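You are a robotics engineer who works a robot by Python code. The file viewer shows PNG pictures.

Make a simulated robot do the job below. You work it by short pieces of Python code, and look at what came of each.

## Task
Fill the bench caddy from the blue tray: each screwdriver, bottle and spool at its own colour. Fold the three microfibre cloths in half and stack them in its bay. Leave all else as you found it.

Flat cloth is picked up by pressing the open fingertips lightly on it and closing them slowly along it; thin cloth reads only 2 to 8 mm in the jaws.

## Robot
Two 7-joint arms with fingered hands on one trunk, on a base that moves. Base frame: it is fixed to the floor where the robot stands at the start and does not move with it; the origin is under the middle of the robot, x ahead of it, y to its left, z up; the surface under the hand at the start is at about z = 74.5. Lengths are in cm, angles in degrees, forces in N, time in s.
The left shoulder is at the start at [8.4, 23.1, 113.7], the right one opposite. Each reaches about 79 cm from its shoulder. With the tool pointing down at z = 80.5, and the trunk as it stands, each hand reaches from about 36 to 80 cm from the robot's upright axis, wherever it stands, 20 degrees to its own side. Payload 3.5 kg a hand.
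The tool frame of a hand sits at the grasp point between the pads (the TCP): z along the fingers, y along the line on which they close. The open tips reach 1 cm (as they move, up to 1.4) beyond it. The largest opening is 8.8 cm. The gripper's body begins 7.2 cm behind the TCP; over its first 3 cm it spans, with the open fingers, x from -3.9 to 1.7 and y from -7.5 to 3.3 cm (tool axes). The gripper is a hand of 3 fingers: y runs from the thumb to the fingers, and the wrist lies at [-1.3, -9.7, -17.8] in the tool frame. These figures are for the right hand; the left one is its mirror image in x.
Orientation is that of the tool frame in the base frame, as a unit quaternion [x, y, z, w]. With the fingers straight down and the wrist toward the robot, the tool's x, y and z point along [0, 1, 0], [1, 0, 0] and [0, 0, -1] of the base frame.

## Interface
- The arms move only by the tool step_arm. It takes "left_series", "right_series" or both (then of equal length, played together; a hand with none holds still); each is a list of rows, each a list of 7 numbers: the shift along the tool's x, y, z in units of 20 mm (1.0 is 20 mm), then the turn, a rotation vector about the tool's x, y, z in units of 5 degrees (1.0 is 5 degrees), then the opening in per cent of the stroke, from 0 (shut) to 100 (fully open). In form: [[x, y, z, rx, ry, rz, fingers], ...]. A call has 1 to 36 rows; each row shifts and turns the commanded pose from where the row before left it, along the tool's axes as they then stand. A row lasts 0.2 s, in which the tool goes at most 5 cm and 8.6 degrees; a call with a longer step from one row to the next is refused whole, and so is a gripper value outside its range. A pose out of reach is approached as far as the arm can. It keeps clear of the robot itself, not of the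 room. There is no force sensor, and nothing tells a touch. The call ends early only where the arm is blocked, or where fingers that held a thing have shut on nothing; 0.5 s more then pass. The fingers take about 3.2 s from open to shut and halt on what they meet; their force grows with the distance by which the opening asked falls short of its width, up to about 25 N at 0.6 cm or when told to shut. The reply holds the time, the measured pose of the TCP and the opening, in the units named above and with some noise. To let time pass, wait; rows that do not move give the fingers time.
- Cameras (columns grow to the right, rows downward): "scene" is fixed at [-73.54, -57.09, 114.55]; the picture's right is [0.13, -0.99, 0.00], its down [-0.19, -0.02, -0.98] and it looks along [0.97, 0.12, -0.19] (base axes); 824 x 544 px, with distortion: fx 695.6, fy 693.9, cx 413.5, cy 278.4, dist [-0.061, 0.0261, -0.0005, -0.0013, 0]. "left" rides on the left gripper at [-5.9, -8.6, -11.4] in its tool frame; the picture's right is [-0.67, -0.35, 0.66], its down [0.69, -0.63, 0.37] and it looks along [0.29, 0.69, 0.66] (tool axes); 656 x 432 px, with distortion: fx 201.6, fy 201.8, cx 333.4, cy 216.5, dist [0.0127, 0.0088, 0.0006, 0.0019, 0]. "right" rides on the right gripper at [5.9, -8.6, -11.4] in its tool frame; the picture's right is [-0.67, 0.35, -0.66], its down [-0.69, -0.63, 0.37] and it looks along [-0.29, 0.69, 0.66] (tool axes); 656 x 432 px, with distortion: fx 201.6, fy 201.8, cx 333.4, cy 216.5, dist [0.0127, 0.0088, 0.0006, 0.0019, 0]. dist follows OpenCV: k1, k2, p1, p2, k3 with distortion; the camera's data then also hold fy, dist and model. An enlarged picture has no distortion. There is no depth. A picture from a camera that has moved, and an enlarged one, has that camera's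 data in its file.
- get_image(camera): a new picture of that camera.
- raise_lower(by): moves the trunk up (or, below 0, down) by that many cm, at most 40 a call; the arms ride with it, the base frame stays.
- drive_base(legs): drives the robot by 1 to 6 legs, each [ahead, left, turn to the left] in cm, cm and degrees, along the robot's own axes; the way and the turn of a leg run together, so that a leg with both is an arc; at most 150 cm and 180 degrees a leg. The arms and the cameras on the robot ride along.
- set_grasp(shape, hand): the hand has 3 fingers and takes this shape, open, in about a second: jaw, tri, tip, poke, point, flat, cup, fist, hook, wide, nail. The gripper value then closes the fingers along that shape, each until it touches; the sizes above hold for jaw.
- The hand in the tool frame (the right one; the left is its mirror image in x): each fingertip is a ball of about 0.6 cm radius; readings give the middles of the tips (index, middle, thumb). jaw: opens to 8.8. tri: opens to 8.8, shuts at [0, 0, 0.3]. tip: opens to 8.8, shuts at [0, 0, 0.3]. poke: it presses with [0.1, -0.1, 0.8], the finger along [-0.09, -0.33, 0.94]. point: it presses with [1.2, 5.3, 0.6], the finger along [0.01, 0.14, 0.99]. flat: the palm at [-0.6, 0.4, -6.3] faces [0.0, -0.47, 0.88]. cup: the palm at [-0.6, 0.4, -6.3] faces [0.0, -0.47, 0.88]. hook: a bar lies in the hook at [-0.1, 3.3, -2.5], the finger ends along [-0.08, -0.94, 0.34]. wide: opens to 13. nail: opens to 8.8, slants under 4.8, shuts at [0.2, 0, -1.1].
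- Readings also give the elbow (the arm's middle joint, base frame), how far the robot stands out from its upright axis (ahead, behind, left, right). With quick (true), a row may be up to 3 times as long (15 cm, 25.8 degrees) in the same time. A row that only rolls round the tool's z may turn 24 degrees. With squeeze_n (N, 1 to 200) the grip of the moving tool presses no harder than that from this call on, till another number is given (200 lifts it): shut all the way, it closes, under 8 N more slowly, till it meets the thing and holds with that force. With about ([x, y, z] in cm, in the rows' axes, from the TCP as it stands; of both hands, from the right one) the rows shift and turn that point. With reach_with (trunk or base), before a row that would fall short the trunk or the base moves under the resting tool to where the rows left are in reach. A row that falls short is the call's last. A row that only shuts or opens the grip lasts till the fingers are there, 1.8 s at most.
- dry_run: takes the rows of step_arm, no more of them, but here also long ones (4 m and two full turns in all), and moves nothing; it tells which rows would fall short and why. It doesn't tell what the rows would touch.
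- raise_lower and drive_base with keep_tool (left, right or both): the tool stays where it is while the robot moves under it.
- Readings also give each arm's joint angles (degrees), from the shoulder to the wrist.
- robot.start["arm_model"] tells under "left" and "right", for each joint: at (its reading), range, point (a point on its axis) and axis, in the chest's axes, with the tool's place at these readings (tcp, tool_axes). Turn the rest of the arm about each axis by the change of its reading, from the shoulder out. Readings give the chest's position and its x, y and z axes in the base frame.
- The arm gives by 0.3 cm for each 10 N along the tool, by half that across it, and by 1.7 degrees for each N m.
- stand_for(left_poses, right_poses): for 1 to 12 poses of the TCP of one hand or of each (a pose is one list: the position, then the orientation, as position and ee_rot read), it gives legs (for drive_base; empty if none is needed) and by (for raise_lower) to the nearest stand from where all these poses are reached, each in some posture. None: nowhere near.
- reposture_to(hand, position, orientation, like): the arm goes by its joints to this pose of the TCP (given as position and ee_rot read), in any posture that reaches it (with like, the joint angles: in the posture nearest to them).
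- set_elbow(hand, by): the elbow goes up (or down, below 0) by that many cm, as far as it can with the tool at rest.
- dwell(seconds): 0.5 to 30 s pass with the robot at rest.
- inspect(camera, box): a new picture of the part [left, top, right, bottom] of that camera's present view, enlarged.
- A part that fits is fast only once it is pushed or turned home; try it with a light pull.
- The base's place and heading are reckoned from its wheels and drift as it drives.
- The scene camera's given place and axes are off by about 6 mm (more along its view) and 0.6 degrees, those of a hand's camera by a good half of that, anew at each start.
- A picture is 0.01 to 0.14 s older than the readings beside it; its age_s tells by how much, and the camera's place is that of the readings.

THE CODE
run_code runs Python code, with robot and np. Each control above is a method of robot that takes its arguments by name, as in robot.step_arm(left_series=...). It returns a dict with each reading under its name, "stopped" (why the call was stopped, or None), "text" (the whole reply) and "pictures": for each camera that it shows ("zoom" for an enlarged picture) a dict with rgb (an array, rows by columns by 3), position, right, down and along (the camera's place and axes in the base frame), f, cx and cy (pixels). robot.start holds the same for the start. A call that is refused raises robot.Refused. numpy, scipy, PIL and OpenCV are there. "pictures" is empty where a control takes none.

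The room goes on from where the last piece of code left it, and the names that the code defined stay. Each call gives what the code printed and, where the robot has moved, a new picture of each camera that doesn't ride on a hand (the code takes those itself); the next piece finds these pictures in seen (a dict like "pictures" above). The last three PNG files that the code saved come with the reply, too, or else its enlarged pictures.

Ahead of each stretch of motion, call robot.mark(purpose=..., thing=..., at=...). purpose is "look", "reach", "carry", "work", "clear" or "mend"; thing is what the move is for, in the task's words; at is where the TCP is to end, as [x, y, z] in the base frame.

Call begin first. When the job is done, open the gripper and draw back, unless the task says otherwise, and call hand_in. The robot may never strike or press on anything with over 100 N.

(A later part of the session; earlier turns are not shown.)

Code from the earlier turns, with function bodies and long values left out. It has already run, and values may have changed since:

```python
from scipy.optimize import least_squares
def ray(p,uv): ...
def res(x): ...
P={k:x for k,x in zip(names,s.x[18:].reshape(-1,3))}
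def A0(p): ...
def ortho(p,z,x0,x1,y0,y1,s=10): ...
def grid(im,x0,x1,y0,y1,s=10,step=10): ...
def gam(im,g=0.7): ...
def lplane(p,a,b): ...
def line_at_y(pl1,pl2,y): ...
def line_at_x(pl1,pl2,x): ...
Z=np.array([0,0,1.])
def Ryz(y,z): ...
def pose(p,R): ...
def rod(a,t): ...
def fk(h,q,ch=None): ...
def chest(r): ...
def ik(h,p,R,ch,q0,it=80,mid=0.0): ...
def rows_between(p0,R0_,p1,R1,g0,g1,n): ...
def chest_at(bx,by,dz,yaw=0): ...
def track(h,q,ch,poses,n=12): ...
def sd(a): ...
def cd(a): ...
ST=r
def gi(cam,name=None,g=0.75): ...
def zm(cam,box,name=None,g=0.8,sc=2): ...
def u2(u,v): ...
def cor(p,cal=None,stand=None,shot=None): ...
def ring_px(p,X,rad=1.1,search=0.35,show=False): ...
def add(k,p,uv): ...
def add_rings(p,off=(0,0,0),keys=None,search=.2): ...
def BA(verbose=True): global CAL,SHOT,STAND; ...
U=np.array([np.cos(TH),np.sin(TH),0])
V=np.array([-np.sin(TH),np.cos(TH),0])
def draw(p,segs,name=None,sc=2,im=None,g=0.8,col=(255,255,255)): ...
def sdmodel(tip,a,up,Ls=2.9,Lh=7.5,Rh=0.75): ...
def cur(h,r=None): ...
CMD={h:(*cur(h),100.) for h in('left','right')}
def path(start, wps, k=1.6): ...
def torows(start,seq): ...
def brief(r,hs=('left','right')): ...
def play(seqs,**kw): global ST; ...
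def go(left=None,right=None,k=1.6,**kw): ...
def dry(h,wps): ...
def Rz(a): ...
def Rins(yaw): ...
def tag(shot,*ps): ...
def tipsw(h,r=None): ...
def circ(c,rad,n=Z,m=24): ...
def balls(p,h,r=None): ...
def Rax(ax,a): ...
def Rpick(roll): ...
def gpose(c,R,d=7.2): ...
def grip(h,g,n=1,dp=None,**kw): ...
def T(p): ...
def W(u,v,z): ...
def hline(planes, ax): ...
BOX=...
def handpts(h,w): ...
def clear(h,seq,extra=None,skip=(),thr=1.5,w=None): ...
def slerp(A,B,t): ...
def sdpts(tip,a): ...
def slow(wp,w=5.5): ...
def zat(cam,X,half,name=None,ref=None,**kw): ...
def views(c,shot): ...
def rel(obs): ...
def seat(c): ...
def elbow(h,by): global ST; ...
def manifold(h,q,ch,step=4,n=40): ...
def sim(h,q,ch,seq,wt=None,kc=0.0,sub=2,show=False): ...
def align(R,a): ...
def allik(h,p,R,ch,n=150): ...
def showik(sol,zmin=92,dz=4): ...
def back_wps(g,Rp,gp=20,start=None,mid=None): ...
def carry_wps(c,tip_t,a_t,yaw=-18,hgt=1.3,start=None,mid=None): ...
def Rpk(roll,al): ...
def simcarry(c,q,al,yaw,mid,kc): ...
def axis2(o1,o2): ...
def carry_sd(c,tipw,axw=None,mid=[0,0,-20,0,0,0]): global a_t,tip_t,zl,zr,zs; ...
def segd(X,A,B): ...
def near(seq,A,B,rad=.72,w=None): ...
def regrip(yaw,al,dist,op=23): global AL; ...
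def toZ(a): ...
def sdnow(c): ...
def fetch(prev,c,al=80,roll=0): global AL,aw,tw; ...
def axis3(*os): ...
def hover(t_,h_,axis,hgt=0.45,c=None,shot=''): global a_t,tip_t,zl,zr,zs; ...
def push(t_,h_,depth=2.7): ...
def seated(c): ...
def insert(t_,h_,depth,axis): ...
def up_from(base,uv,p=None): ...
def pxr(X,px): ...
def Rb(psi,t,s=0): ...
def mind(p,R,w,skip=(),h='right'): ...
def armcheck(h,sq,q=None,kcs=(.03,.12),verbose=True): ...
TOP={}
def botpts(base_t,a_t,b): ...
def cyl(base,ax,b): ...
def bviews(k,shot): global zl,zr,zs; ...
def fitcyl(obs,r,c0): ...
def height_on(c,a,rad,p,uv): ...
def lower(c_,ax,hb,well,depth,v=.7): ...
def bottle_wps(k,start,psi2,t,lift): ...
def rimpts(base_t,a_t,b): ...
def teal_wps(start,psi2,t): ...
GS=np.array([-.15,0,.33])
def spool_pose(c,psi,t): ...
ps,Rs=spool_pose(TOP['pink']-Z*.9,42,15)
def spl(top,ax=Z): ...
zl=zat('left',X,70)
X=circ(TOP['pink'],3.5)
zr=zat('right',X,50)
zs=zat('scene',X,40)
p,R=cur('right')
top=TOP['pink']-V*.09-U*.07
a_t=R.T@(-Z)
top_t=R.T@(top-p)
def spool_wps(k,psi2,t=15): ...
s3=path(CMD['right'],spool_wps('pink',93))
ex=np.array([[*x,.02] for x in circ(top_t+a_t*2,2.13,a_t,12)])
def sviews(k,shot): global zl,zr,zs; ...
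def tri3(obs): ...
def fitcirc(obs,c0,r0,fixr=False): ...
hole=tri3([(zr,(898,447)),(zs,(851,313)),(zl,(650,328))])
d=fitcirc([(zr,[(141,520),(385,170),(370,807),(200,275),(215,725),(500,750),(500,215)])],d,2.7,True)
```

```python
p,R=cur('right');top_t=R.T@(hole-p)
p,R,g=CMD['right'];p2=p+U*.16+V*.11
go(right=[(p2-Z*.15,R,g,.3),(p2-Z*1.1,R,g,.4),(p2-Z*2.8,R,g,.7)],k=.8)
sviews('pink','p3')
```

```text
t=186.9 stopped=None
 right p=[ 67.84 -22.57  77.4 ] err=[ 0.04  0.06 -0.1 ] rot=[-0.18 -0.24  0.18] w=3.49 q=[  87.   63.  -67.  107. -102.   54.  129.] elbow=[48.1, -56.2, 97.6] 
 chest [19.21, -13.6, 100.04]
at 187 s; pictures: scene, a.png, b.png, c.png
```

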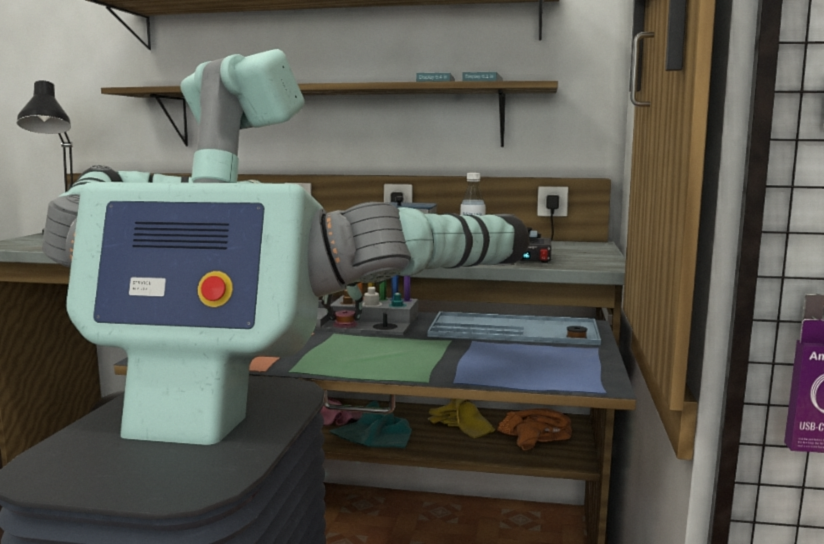

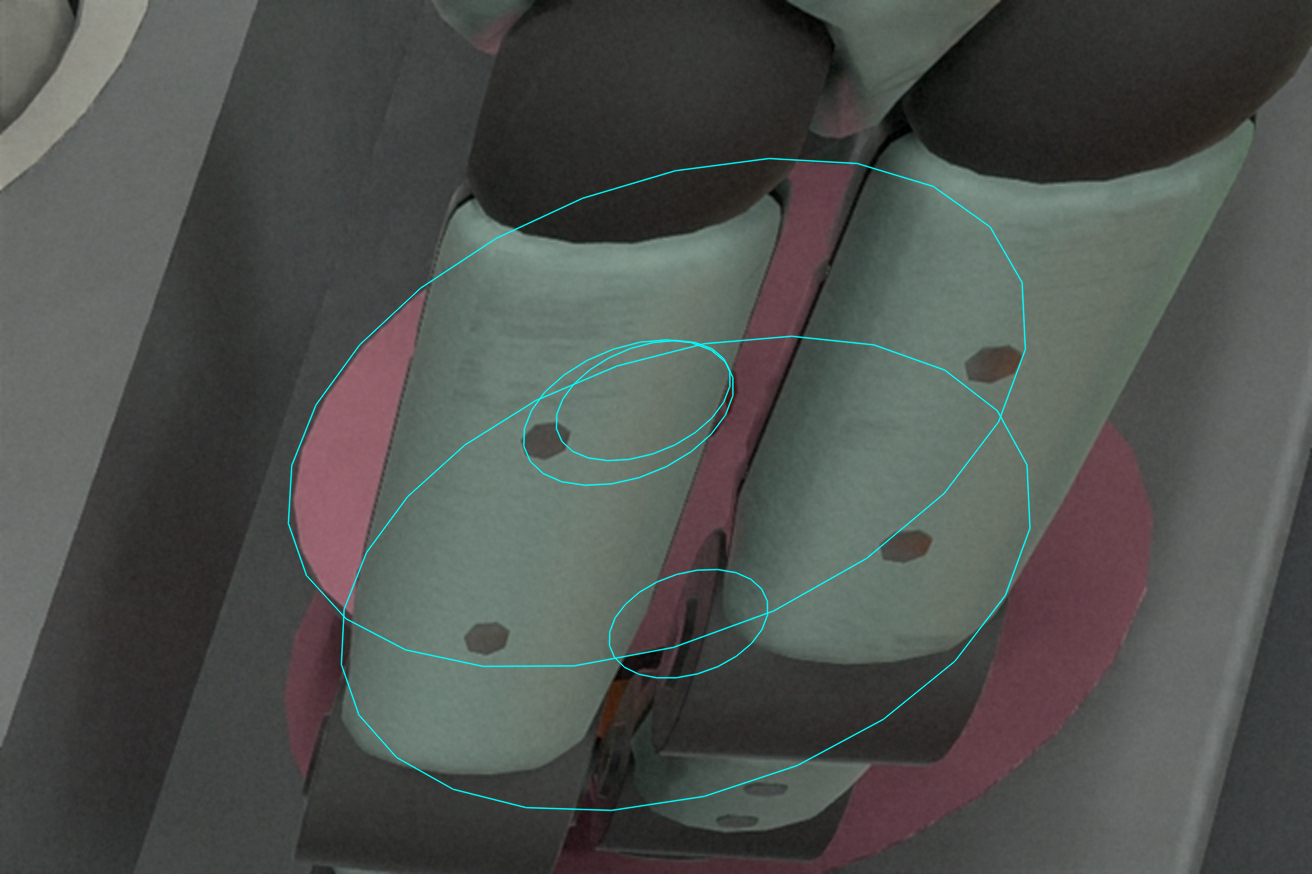

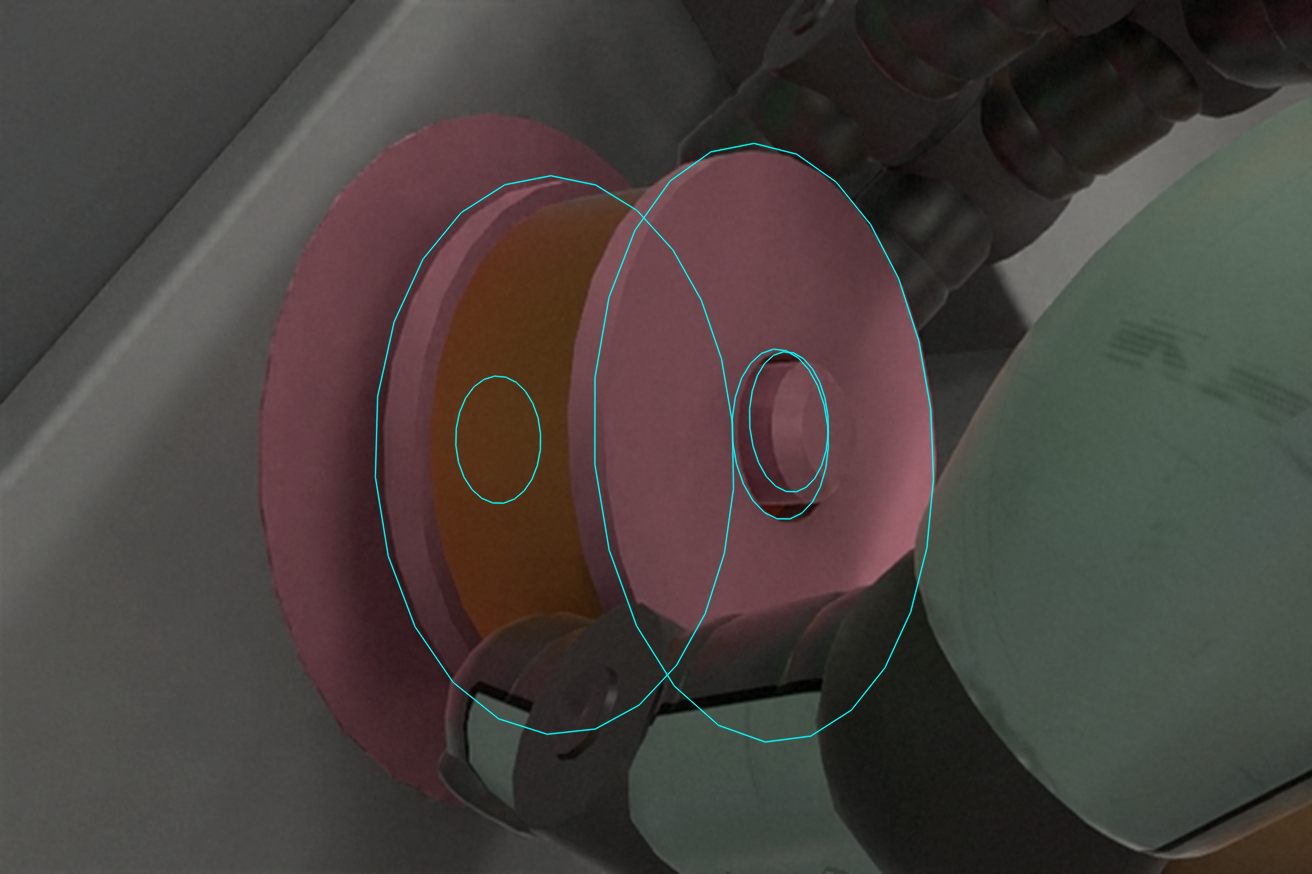

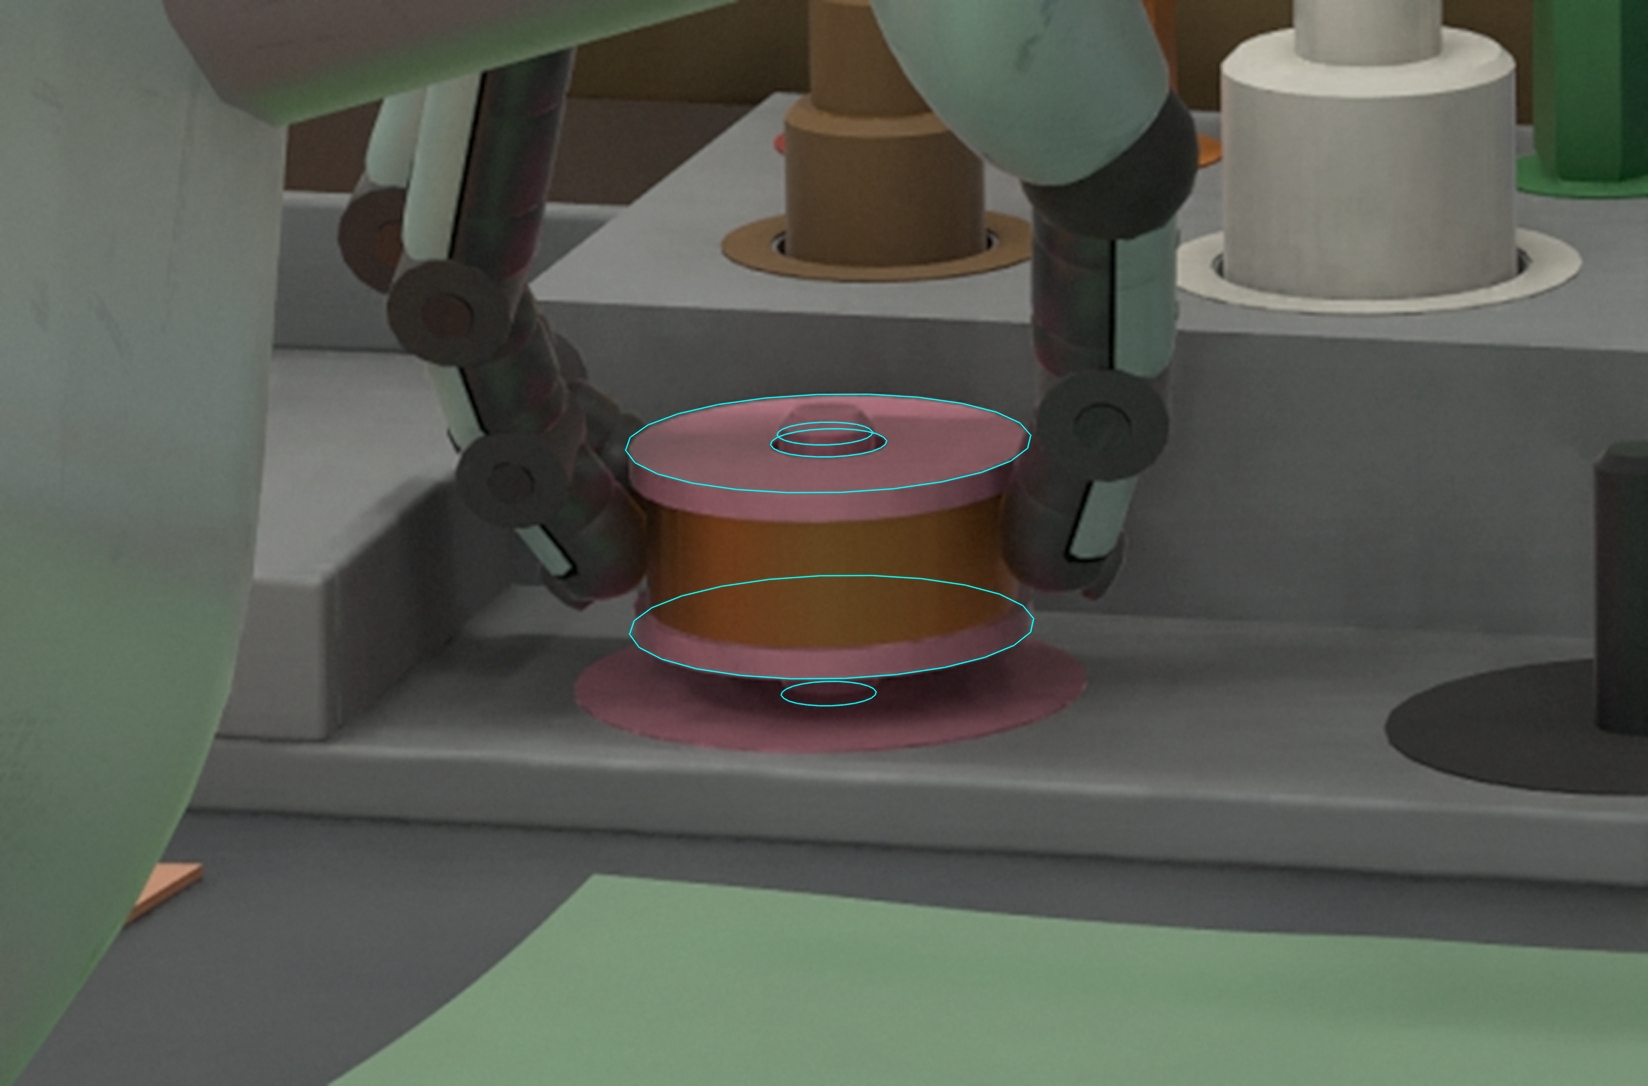

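```python
c=T(P['peg_pink']);BOX['sp_pink']=([c[0]-2.0,c[1]-2.0,74],[c[0]+2.0,c[1]+2.0,77.4])
for psi in (45,55,65):
  for t in (15,20,25):
    ps,Rs=spool_pose(TOP['black']-Z*.85,psi,t);print(psi,t,mind(ps,Rs,5.2,skip=('sp_black','trayfloor','table')),mind(ps,Rs,5.2,skip=('sp_black','trayfloor','table','trayF','trayR')))
p,R,g=CMD['right']
ps,Rs=spool_pose(TOP['black']-Z*.85,55,20)
wps=slow([(p+Z*3.3,R,56,1.5),(W(69,-40,83),slerp(R,Rs,.4),60),(ps+Z*5+V*2,Rs,61),(ps+Z*2.6,Rs,61,1.6),(ps,Rs,60,1)])
s1=path((p,R,54),wps);clear('right',s1,skip=('sp_black',),thr=1.0);o=armcheck('right',s1,kcs=(.005,.05))
```

```text
45 15 (0.17, 'trayF', 'th') (1.11, 'wall', 'wrist')
45 20 (0.16, 'trayF', 'th') (2.2, 'wall', 'wrist')
45 25 (0.16, 'trayF', 'th') (3.26, 'wall', 'wrist')
55 15 (-0.45, 'wall', 'wrist') (-0.45, 'wall', 'wrist')
55 20 (0.43, 'wall', 'wrist') (0.43, 'wall', 'wrist')
55 25 (0.54, 'trayF', 'th') (1.29, 'wall', 'wrist')
65 15 (-1.84, 'wall', 'wrist') (-1.84, 'wall', 'wrist')
65 20 (-1.19, 'wall', 'wrist') (-1.19, 'wall', 'wrist')
65 25 (-0.56, 'wall', 'wrist') (-0.56, 'wall', 'wrist')
clear right 26 {'table': (0.74, 'idx', 25), 'wall': (0.43, 'wrist', 25), 'bayR': (0.19, 'idx', 0), 'trayF': (0.52, 'th', 25), 'trayfloor': (0.29, 'idx', 25), 'sp_pink': (0.11, 'th', 0)}
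  kc 0.005 q [ 57. 104. -66.  75. -37.  49.  66.] elb [ 31. -66. 105.] minz 98 minv -65 |q6|min 47 step 5 err 0.00
  kc 0.05 q [ 54. 104. -63.  75. -38.  49.  66.] elb [ 31. -66. 105.] minz 98 minv -65 |q6|min 47 step 5 err 0.00
at 187 s; pictures: none, as the robot has not moved
```

```python
for s_ in(5,-5):
    Rs=Rb(48,20,s_);ps=TOP['black']-Z*.75-Rs@GS
    print(s_,mind(ps,Rs,5.2,skip=('sp_black','trayfloor','table')),mind(ps,Rs,5.2,skip=('sp_black','trayfloor','table','trayF','trayR')),(handpts('right',3.6)[[0,4,9],:3]@Rs.T+ps-TOP['black'])[:,2].round(2))
```

```text
5 (0.41, 'trayF', 'th') (3.03, 'wall', 'wrist') [-1.14 -0.66 -0.58]
-5 (0.3, 'trayF', 'th') (0.3, 'wall', 'wrist') [-0.75 -0.27 -0.97]
at 187 s; pictures: none, as the robot has not moved
```

```python
Rs=Rb(50,20,3.5);ps=TOP['black']-Z*.82-Rs@GS+Rs[:,1]*.06
wps=slow([(p+Z*3.3,R,56,1.5),(W(69,-40,83),slerp(R,Rs,.4),59),(ps+Z*5+V*2,Rs,60),(ps+Z*2.6,Rs,60,1.6),(ps,Rs,59,1)])
s1=path((p,R,54),wps);clear('right',s1,skip=('sp_black',),thr=2.5);o=armcheck('right',s1,kcs=(.005,.05))
robot.mark(purpose='clear',thing='pink spool',at=list((p+Z*3.3).round(1)))
grip('right',54)
robot.mark(purpose='reach',thing='black spool',at=list(ps.round(1)))
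play({'right':s1})
if not ST['stopped']: grip('right',0,squeeze_n=8)
X=circ(TOP['black'],3.5)
zr=zat('right',X,50);tag('Rb1',zr);draw(zr,spl(TOP['black']),'a.png',col=(0,255,255))
zs=zat('scene',X,40);draw(zs,spl(TOP['black']),'b.png',col=(0,255,255))
print(T(tipsw('right')-TOP['black']).round(2))
zl=zat('left',circ(P['peg_pink'],3)+circ(P['peg_black']-Z*3,3),50);draw(zl,spl(P['peg_pink']-Z*1.0),'c.png',col=(0,255,255))
```

```text
clear right 26 {'table': (0.58, 'idx', 25), 'wall': (2.33, 'wrist', 25), 'block': (2.06, 'mid', 0), 'bayF': (1.49, 'idxD', 0), 'bayR': (0.19, 'idx', 0), 'pegP': (1.52, 'th', 0), 'pegB': (2.16, 'th', 5), 'trayR': (1.41, 'th', 25), 'trayF': (0.43, 'th', 25), 'trayfloor': (0.13, 'idx', 25), 'plate': (1.24, 'idx', 0), 'sp_pink': (0.11, 'th', 0)}
  kc 0.005 q [ 60. 105. -68.  80. -46.  42.  82.] elb [ 31. -66. 105.] minz 98 minv -65 |q6|min 42 step 5 err 0.00
  kc 0.05 q [ 57. 105. -65.  80. -47.  42.  82.] elb [ 31. -66. 105.] minz 98 minv -65 |q6|min 42 step 5 err 0.00
t=188.2 stopped=None
 right p=[ 67.82 -22.56  77.42] err=[ 0.02  0.07 -0.08] rot=[-0.18 -0.24  0.18] w=4.69 q=[  87.   63.  -67.  107. -102.   54.  129.] elbow=[48.1, -56.2, 97.6] 
 chest [19.2, -13.6, 100.04]
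t=193.8 stopped=None
 right p=[ 65.87 -71.45  76.49] err=[ 0.01 -0.02 -0.03] rot=[-0.09 -0.02 -0.11] w=5.25 q=[ 57. 105. -64.  80. -48.  42.  83.] elbow=[30.4, -66.4, 105.3] 
 chest [19.09, -13.71, 100.15]
t=195.5 stopped=None
 right p=[ 65.88 -71.46  76.48] err=[ 0.02 -0.03 -0.04] rot=[-0.09 -0.02 -0.11] w=3.45 q=[ 57. 105. -64.  80. -48.  42.  83.] elbow=[30.4, -66.4, 105.3] 
 chest [19.1, -13.72, 100.14]
[[ 1.12  2.15 -1.16]
 [ 2.    1.27 -0.68]
 [-1.75 -1.84 -0.8 ]]
at 196 s; pictures: scene, a.png, b.png, c.png
```

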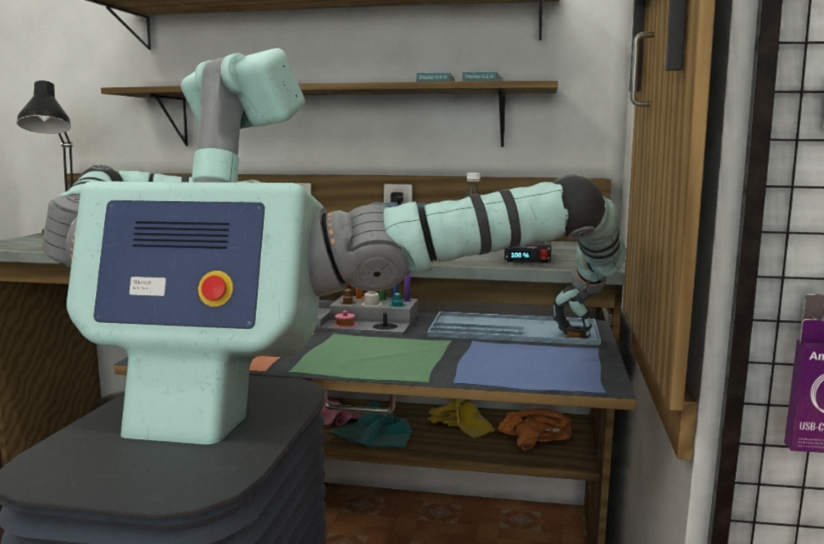

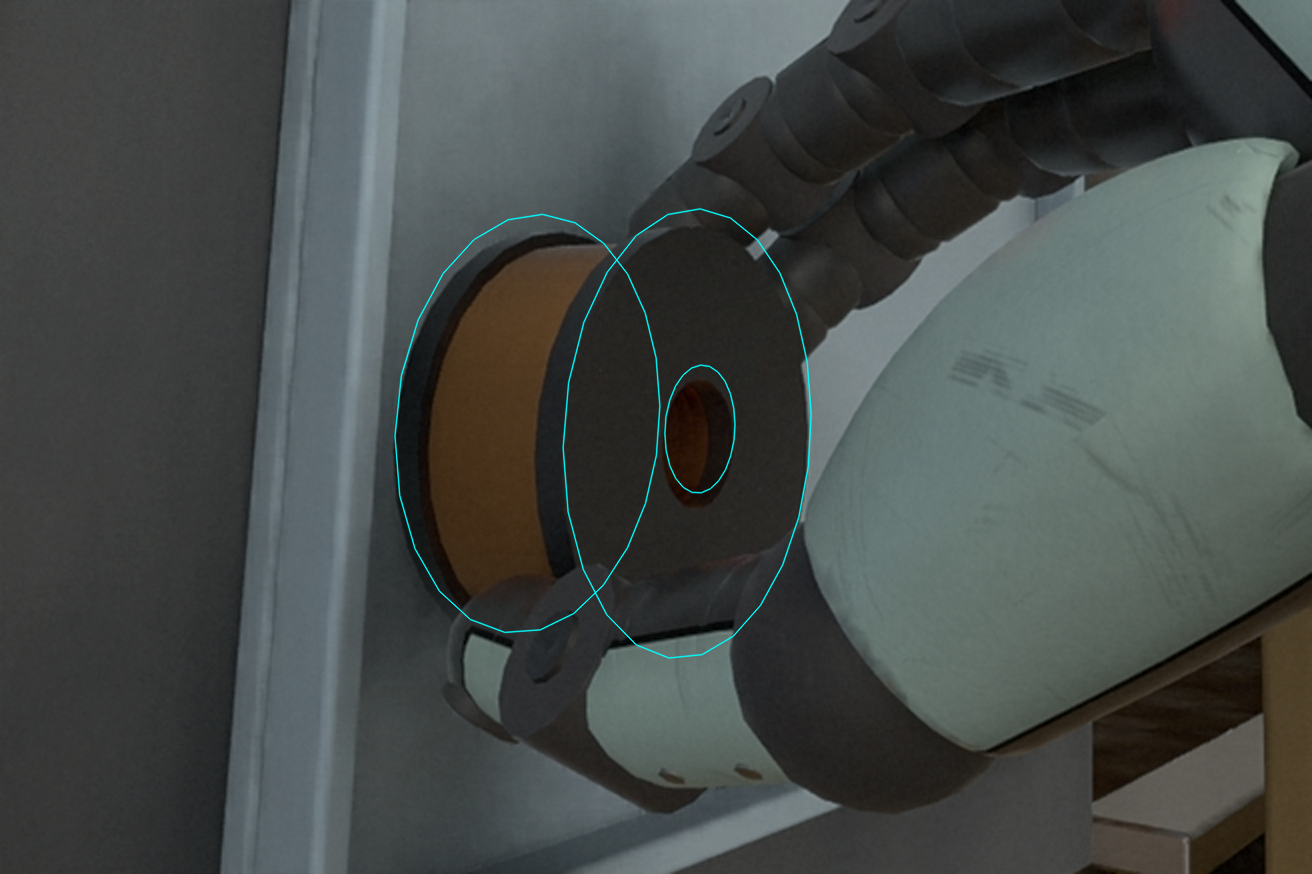

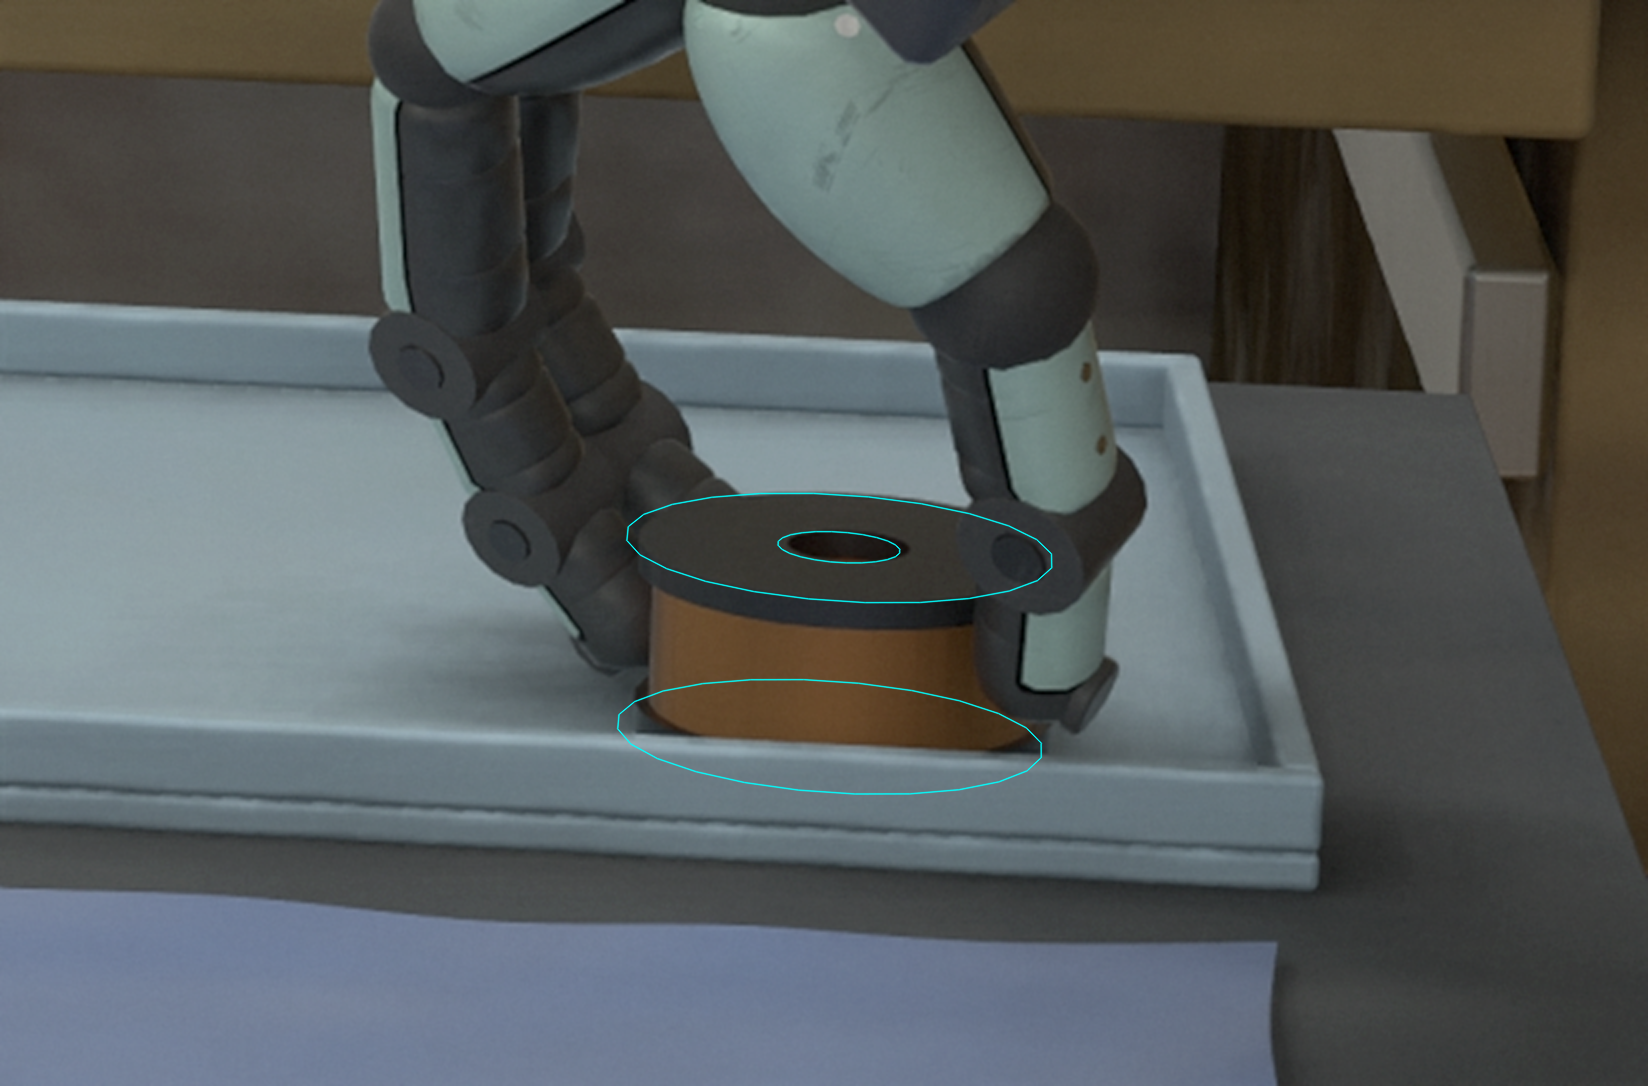

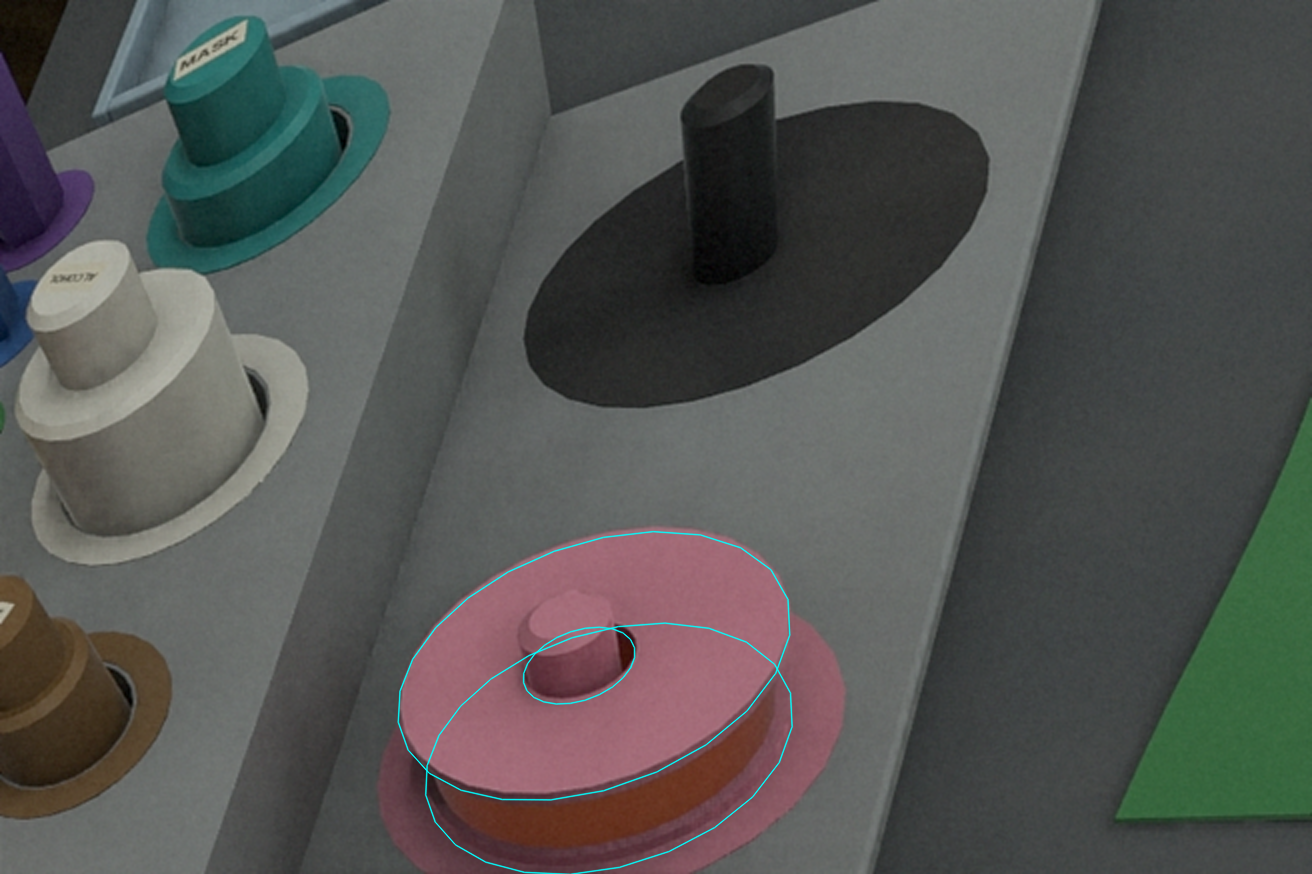

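```python
top=tri3([(zr,(696,443)),(zs,(849,546))]);print(T(top-TOP['black']))
top=TOP['black']-V*.14-U*.1
p,R=cur('right');a_t=R.T@(-Z);top_t=R.T@(top-p)
P['peg_black']=P['peg_black']+U*.08
s3=path(CMD['right'],spool_wps('black',92,20))
ex=np.array([[*x,.02] for x in circ(top_t+a_t*2,2.13,a_t,12)])
clear('right',s3,extra=ex,skip=('sp_black',),w=3.6,thr=1.2);armcheck('right',s3,kcs=(.005,.05))
robot.mark(purpose='carry',thing='black spool',at=list((s3[-1][0]-Z*3).round(1)))
play({'right':s3})
sviews('black','b2')
```

```text
res [0.02, 0.02]
[-0.14 -0.12  0.05]
clear right 21 {'table': (0.53, 'obj4', 0), 'pegB': (1.02, 'obj11', 17), 'trayF': (0.84, 'obj7', 1), 'trayfloor': (0.08, 'obj4', 0)}
  kc 0.005 q [ 82.  78. -61. 113. -98.  57. 119.] elb [ 43. -61. 100.] minz 100 minv -65 |q6|min 43 step 5 err 0.00
  kc 0.05 q [ 81.  77. -60. 113. -99.  57. 119.] elb [ 43. -61. 100.] minz 100 minv -65 |q6|min 43 step 5 err 0.00
t=199.9 stopped=None
 right p=[ 67.38 -31.37  80.26] err=[-0.01  0.02 -0.08] rot=[ 0.22 -0.08 -0.07] w=3.33 q=[ 83.  78. -63. 113. -97.  55. 120.] elbow=[42.8, -61.4, 100.6] 
 chest [19.12, -13.63, 100.2]
at 200 s; pictures: scene, a.png, b.png, c.png
```

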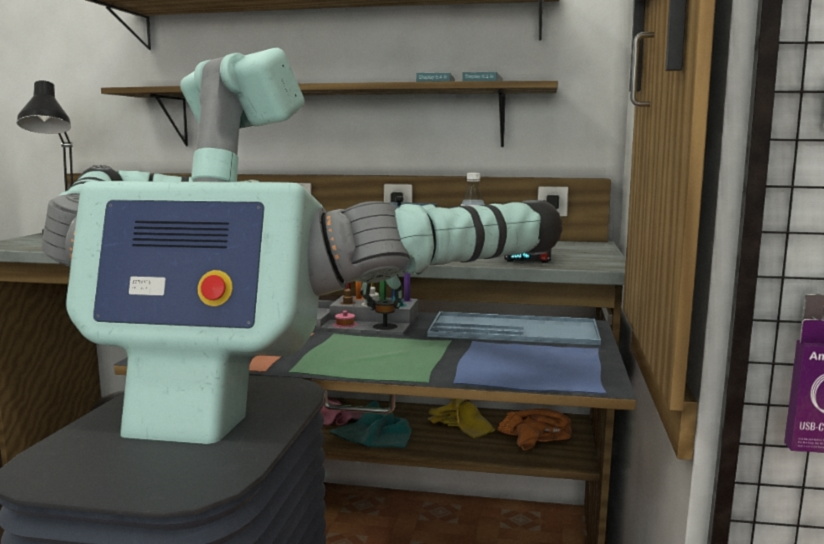

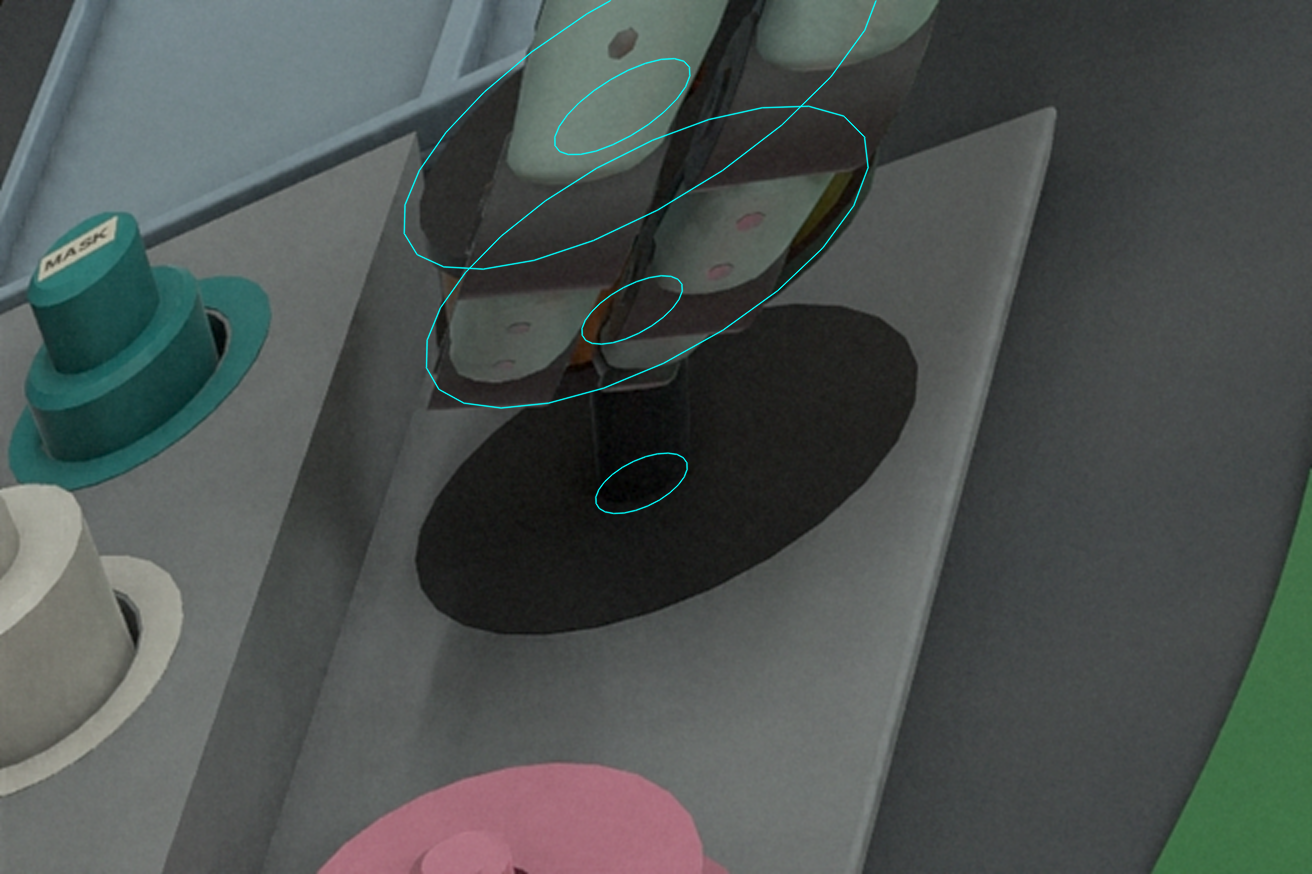

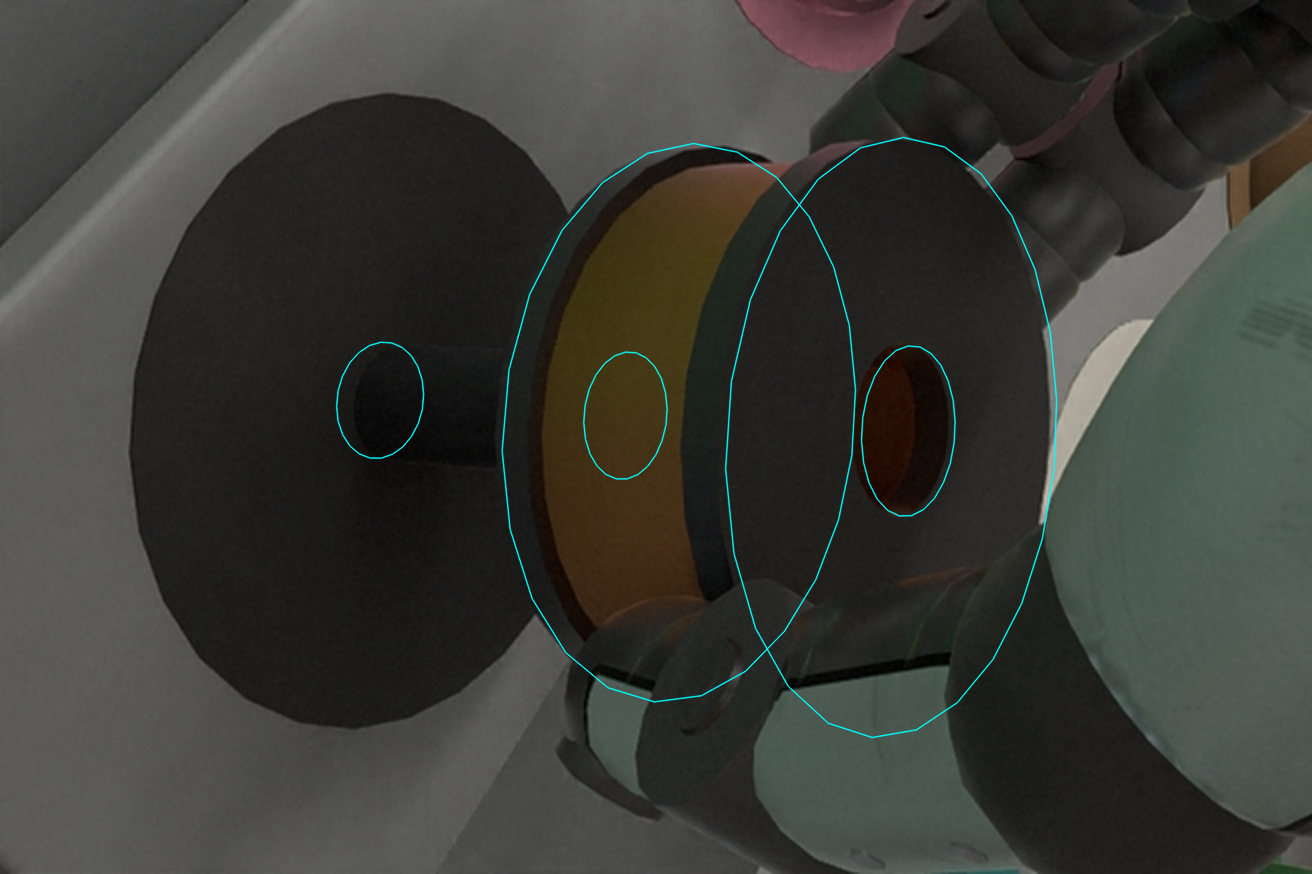

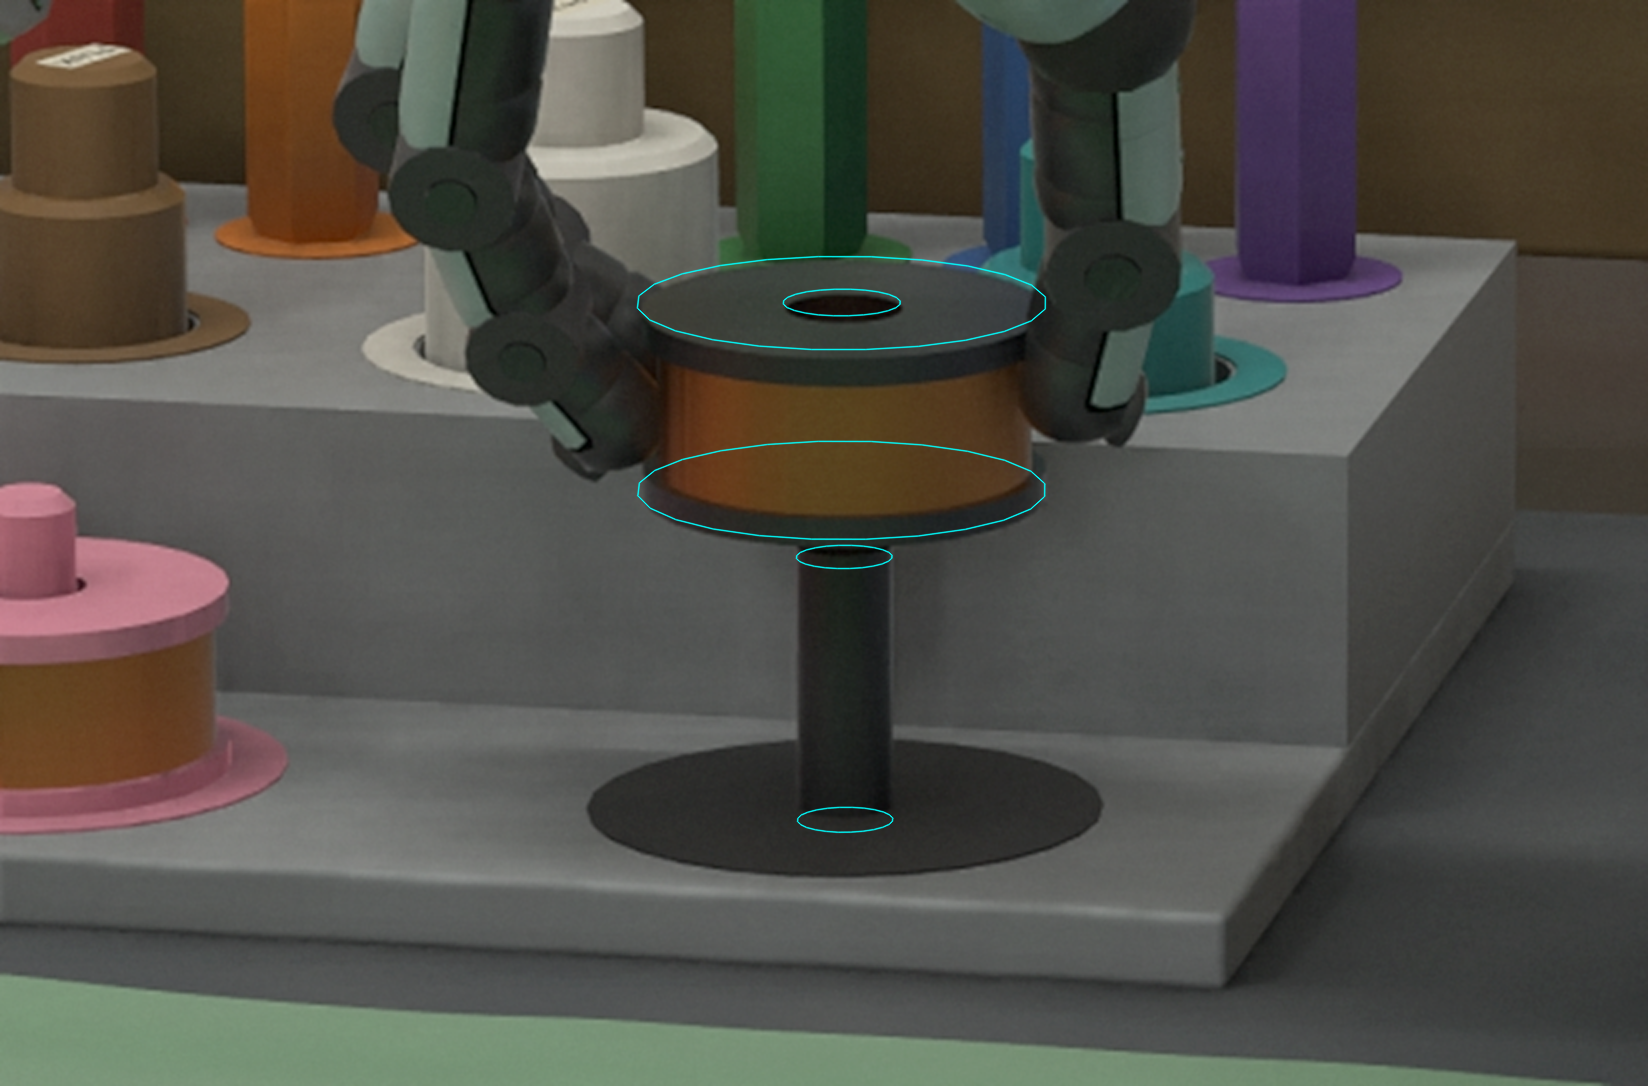

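```python
p,R,g=CMD['right'];p2=p+U*.09-V*.03
go(right=[(p2-Z*.15,R,g,.3),(p2-Z*1.1,R,g,.4),(p2-Z*3.1,R,g,.8)],k=.8)
sviews('black','b3')
```

```text
t=201.8 stopped=None
 right p=[ 67.48 -31.35  77.13] err=[ 0.    0.07 -0.11] rot=[ 0.22 -0.08 -0.07] w=3.35 q=[ 82.  77. -66. 112. -99.  50. 120.] elbow=[43.1, -61.2, 99.5] 
 chest [19.17, -13.63, 100.09]
at 202 s; pictures: scene, a.png, b.png, c.png
```

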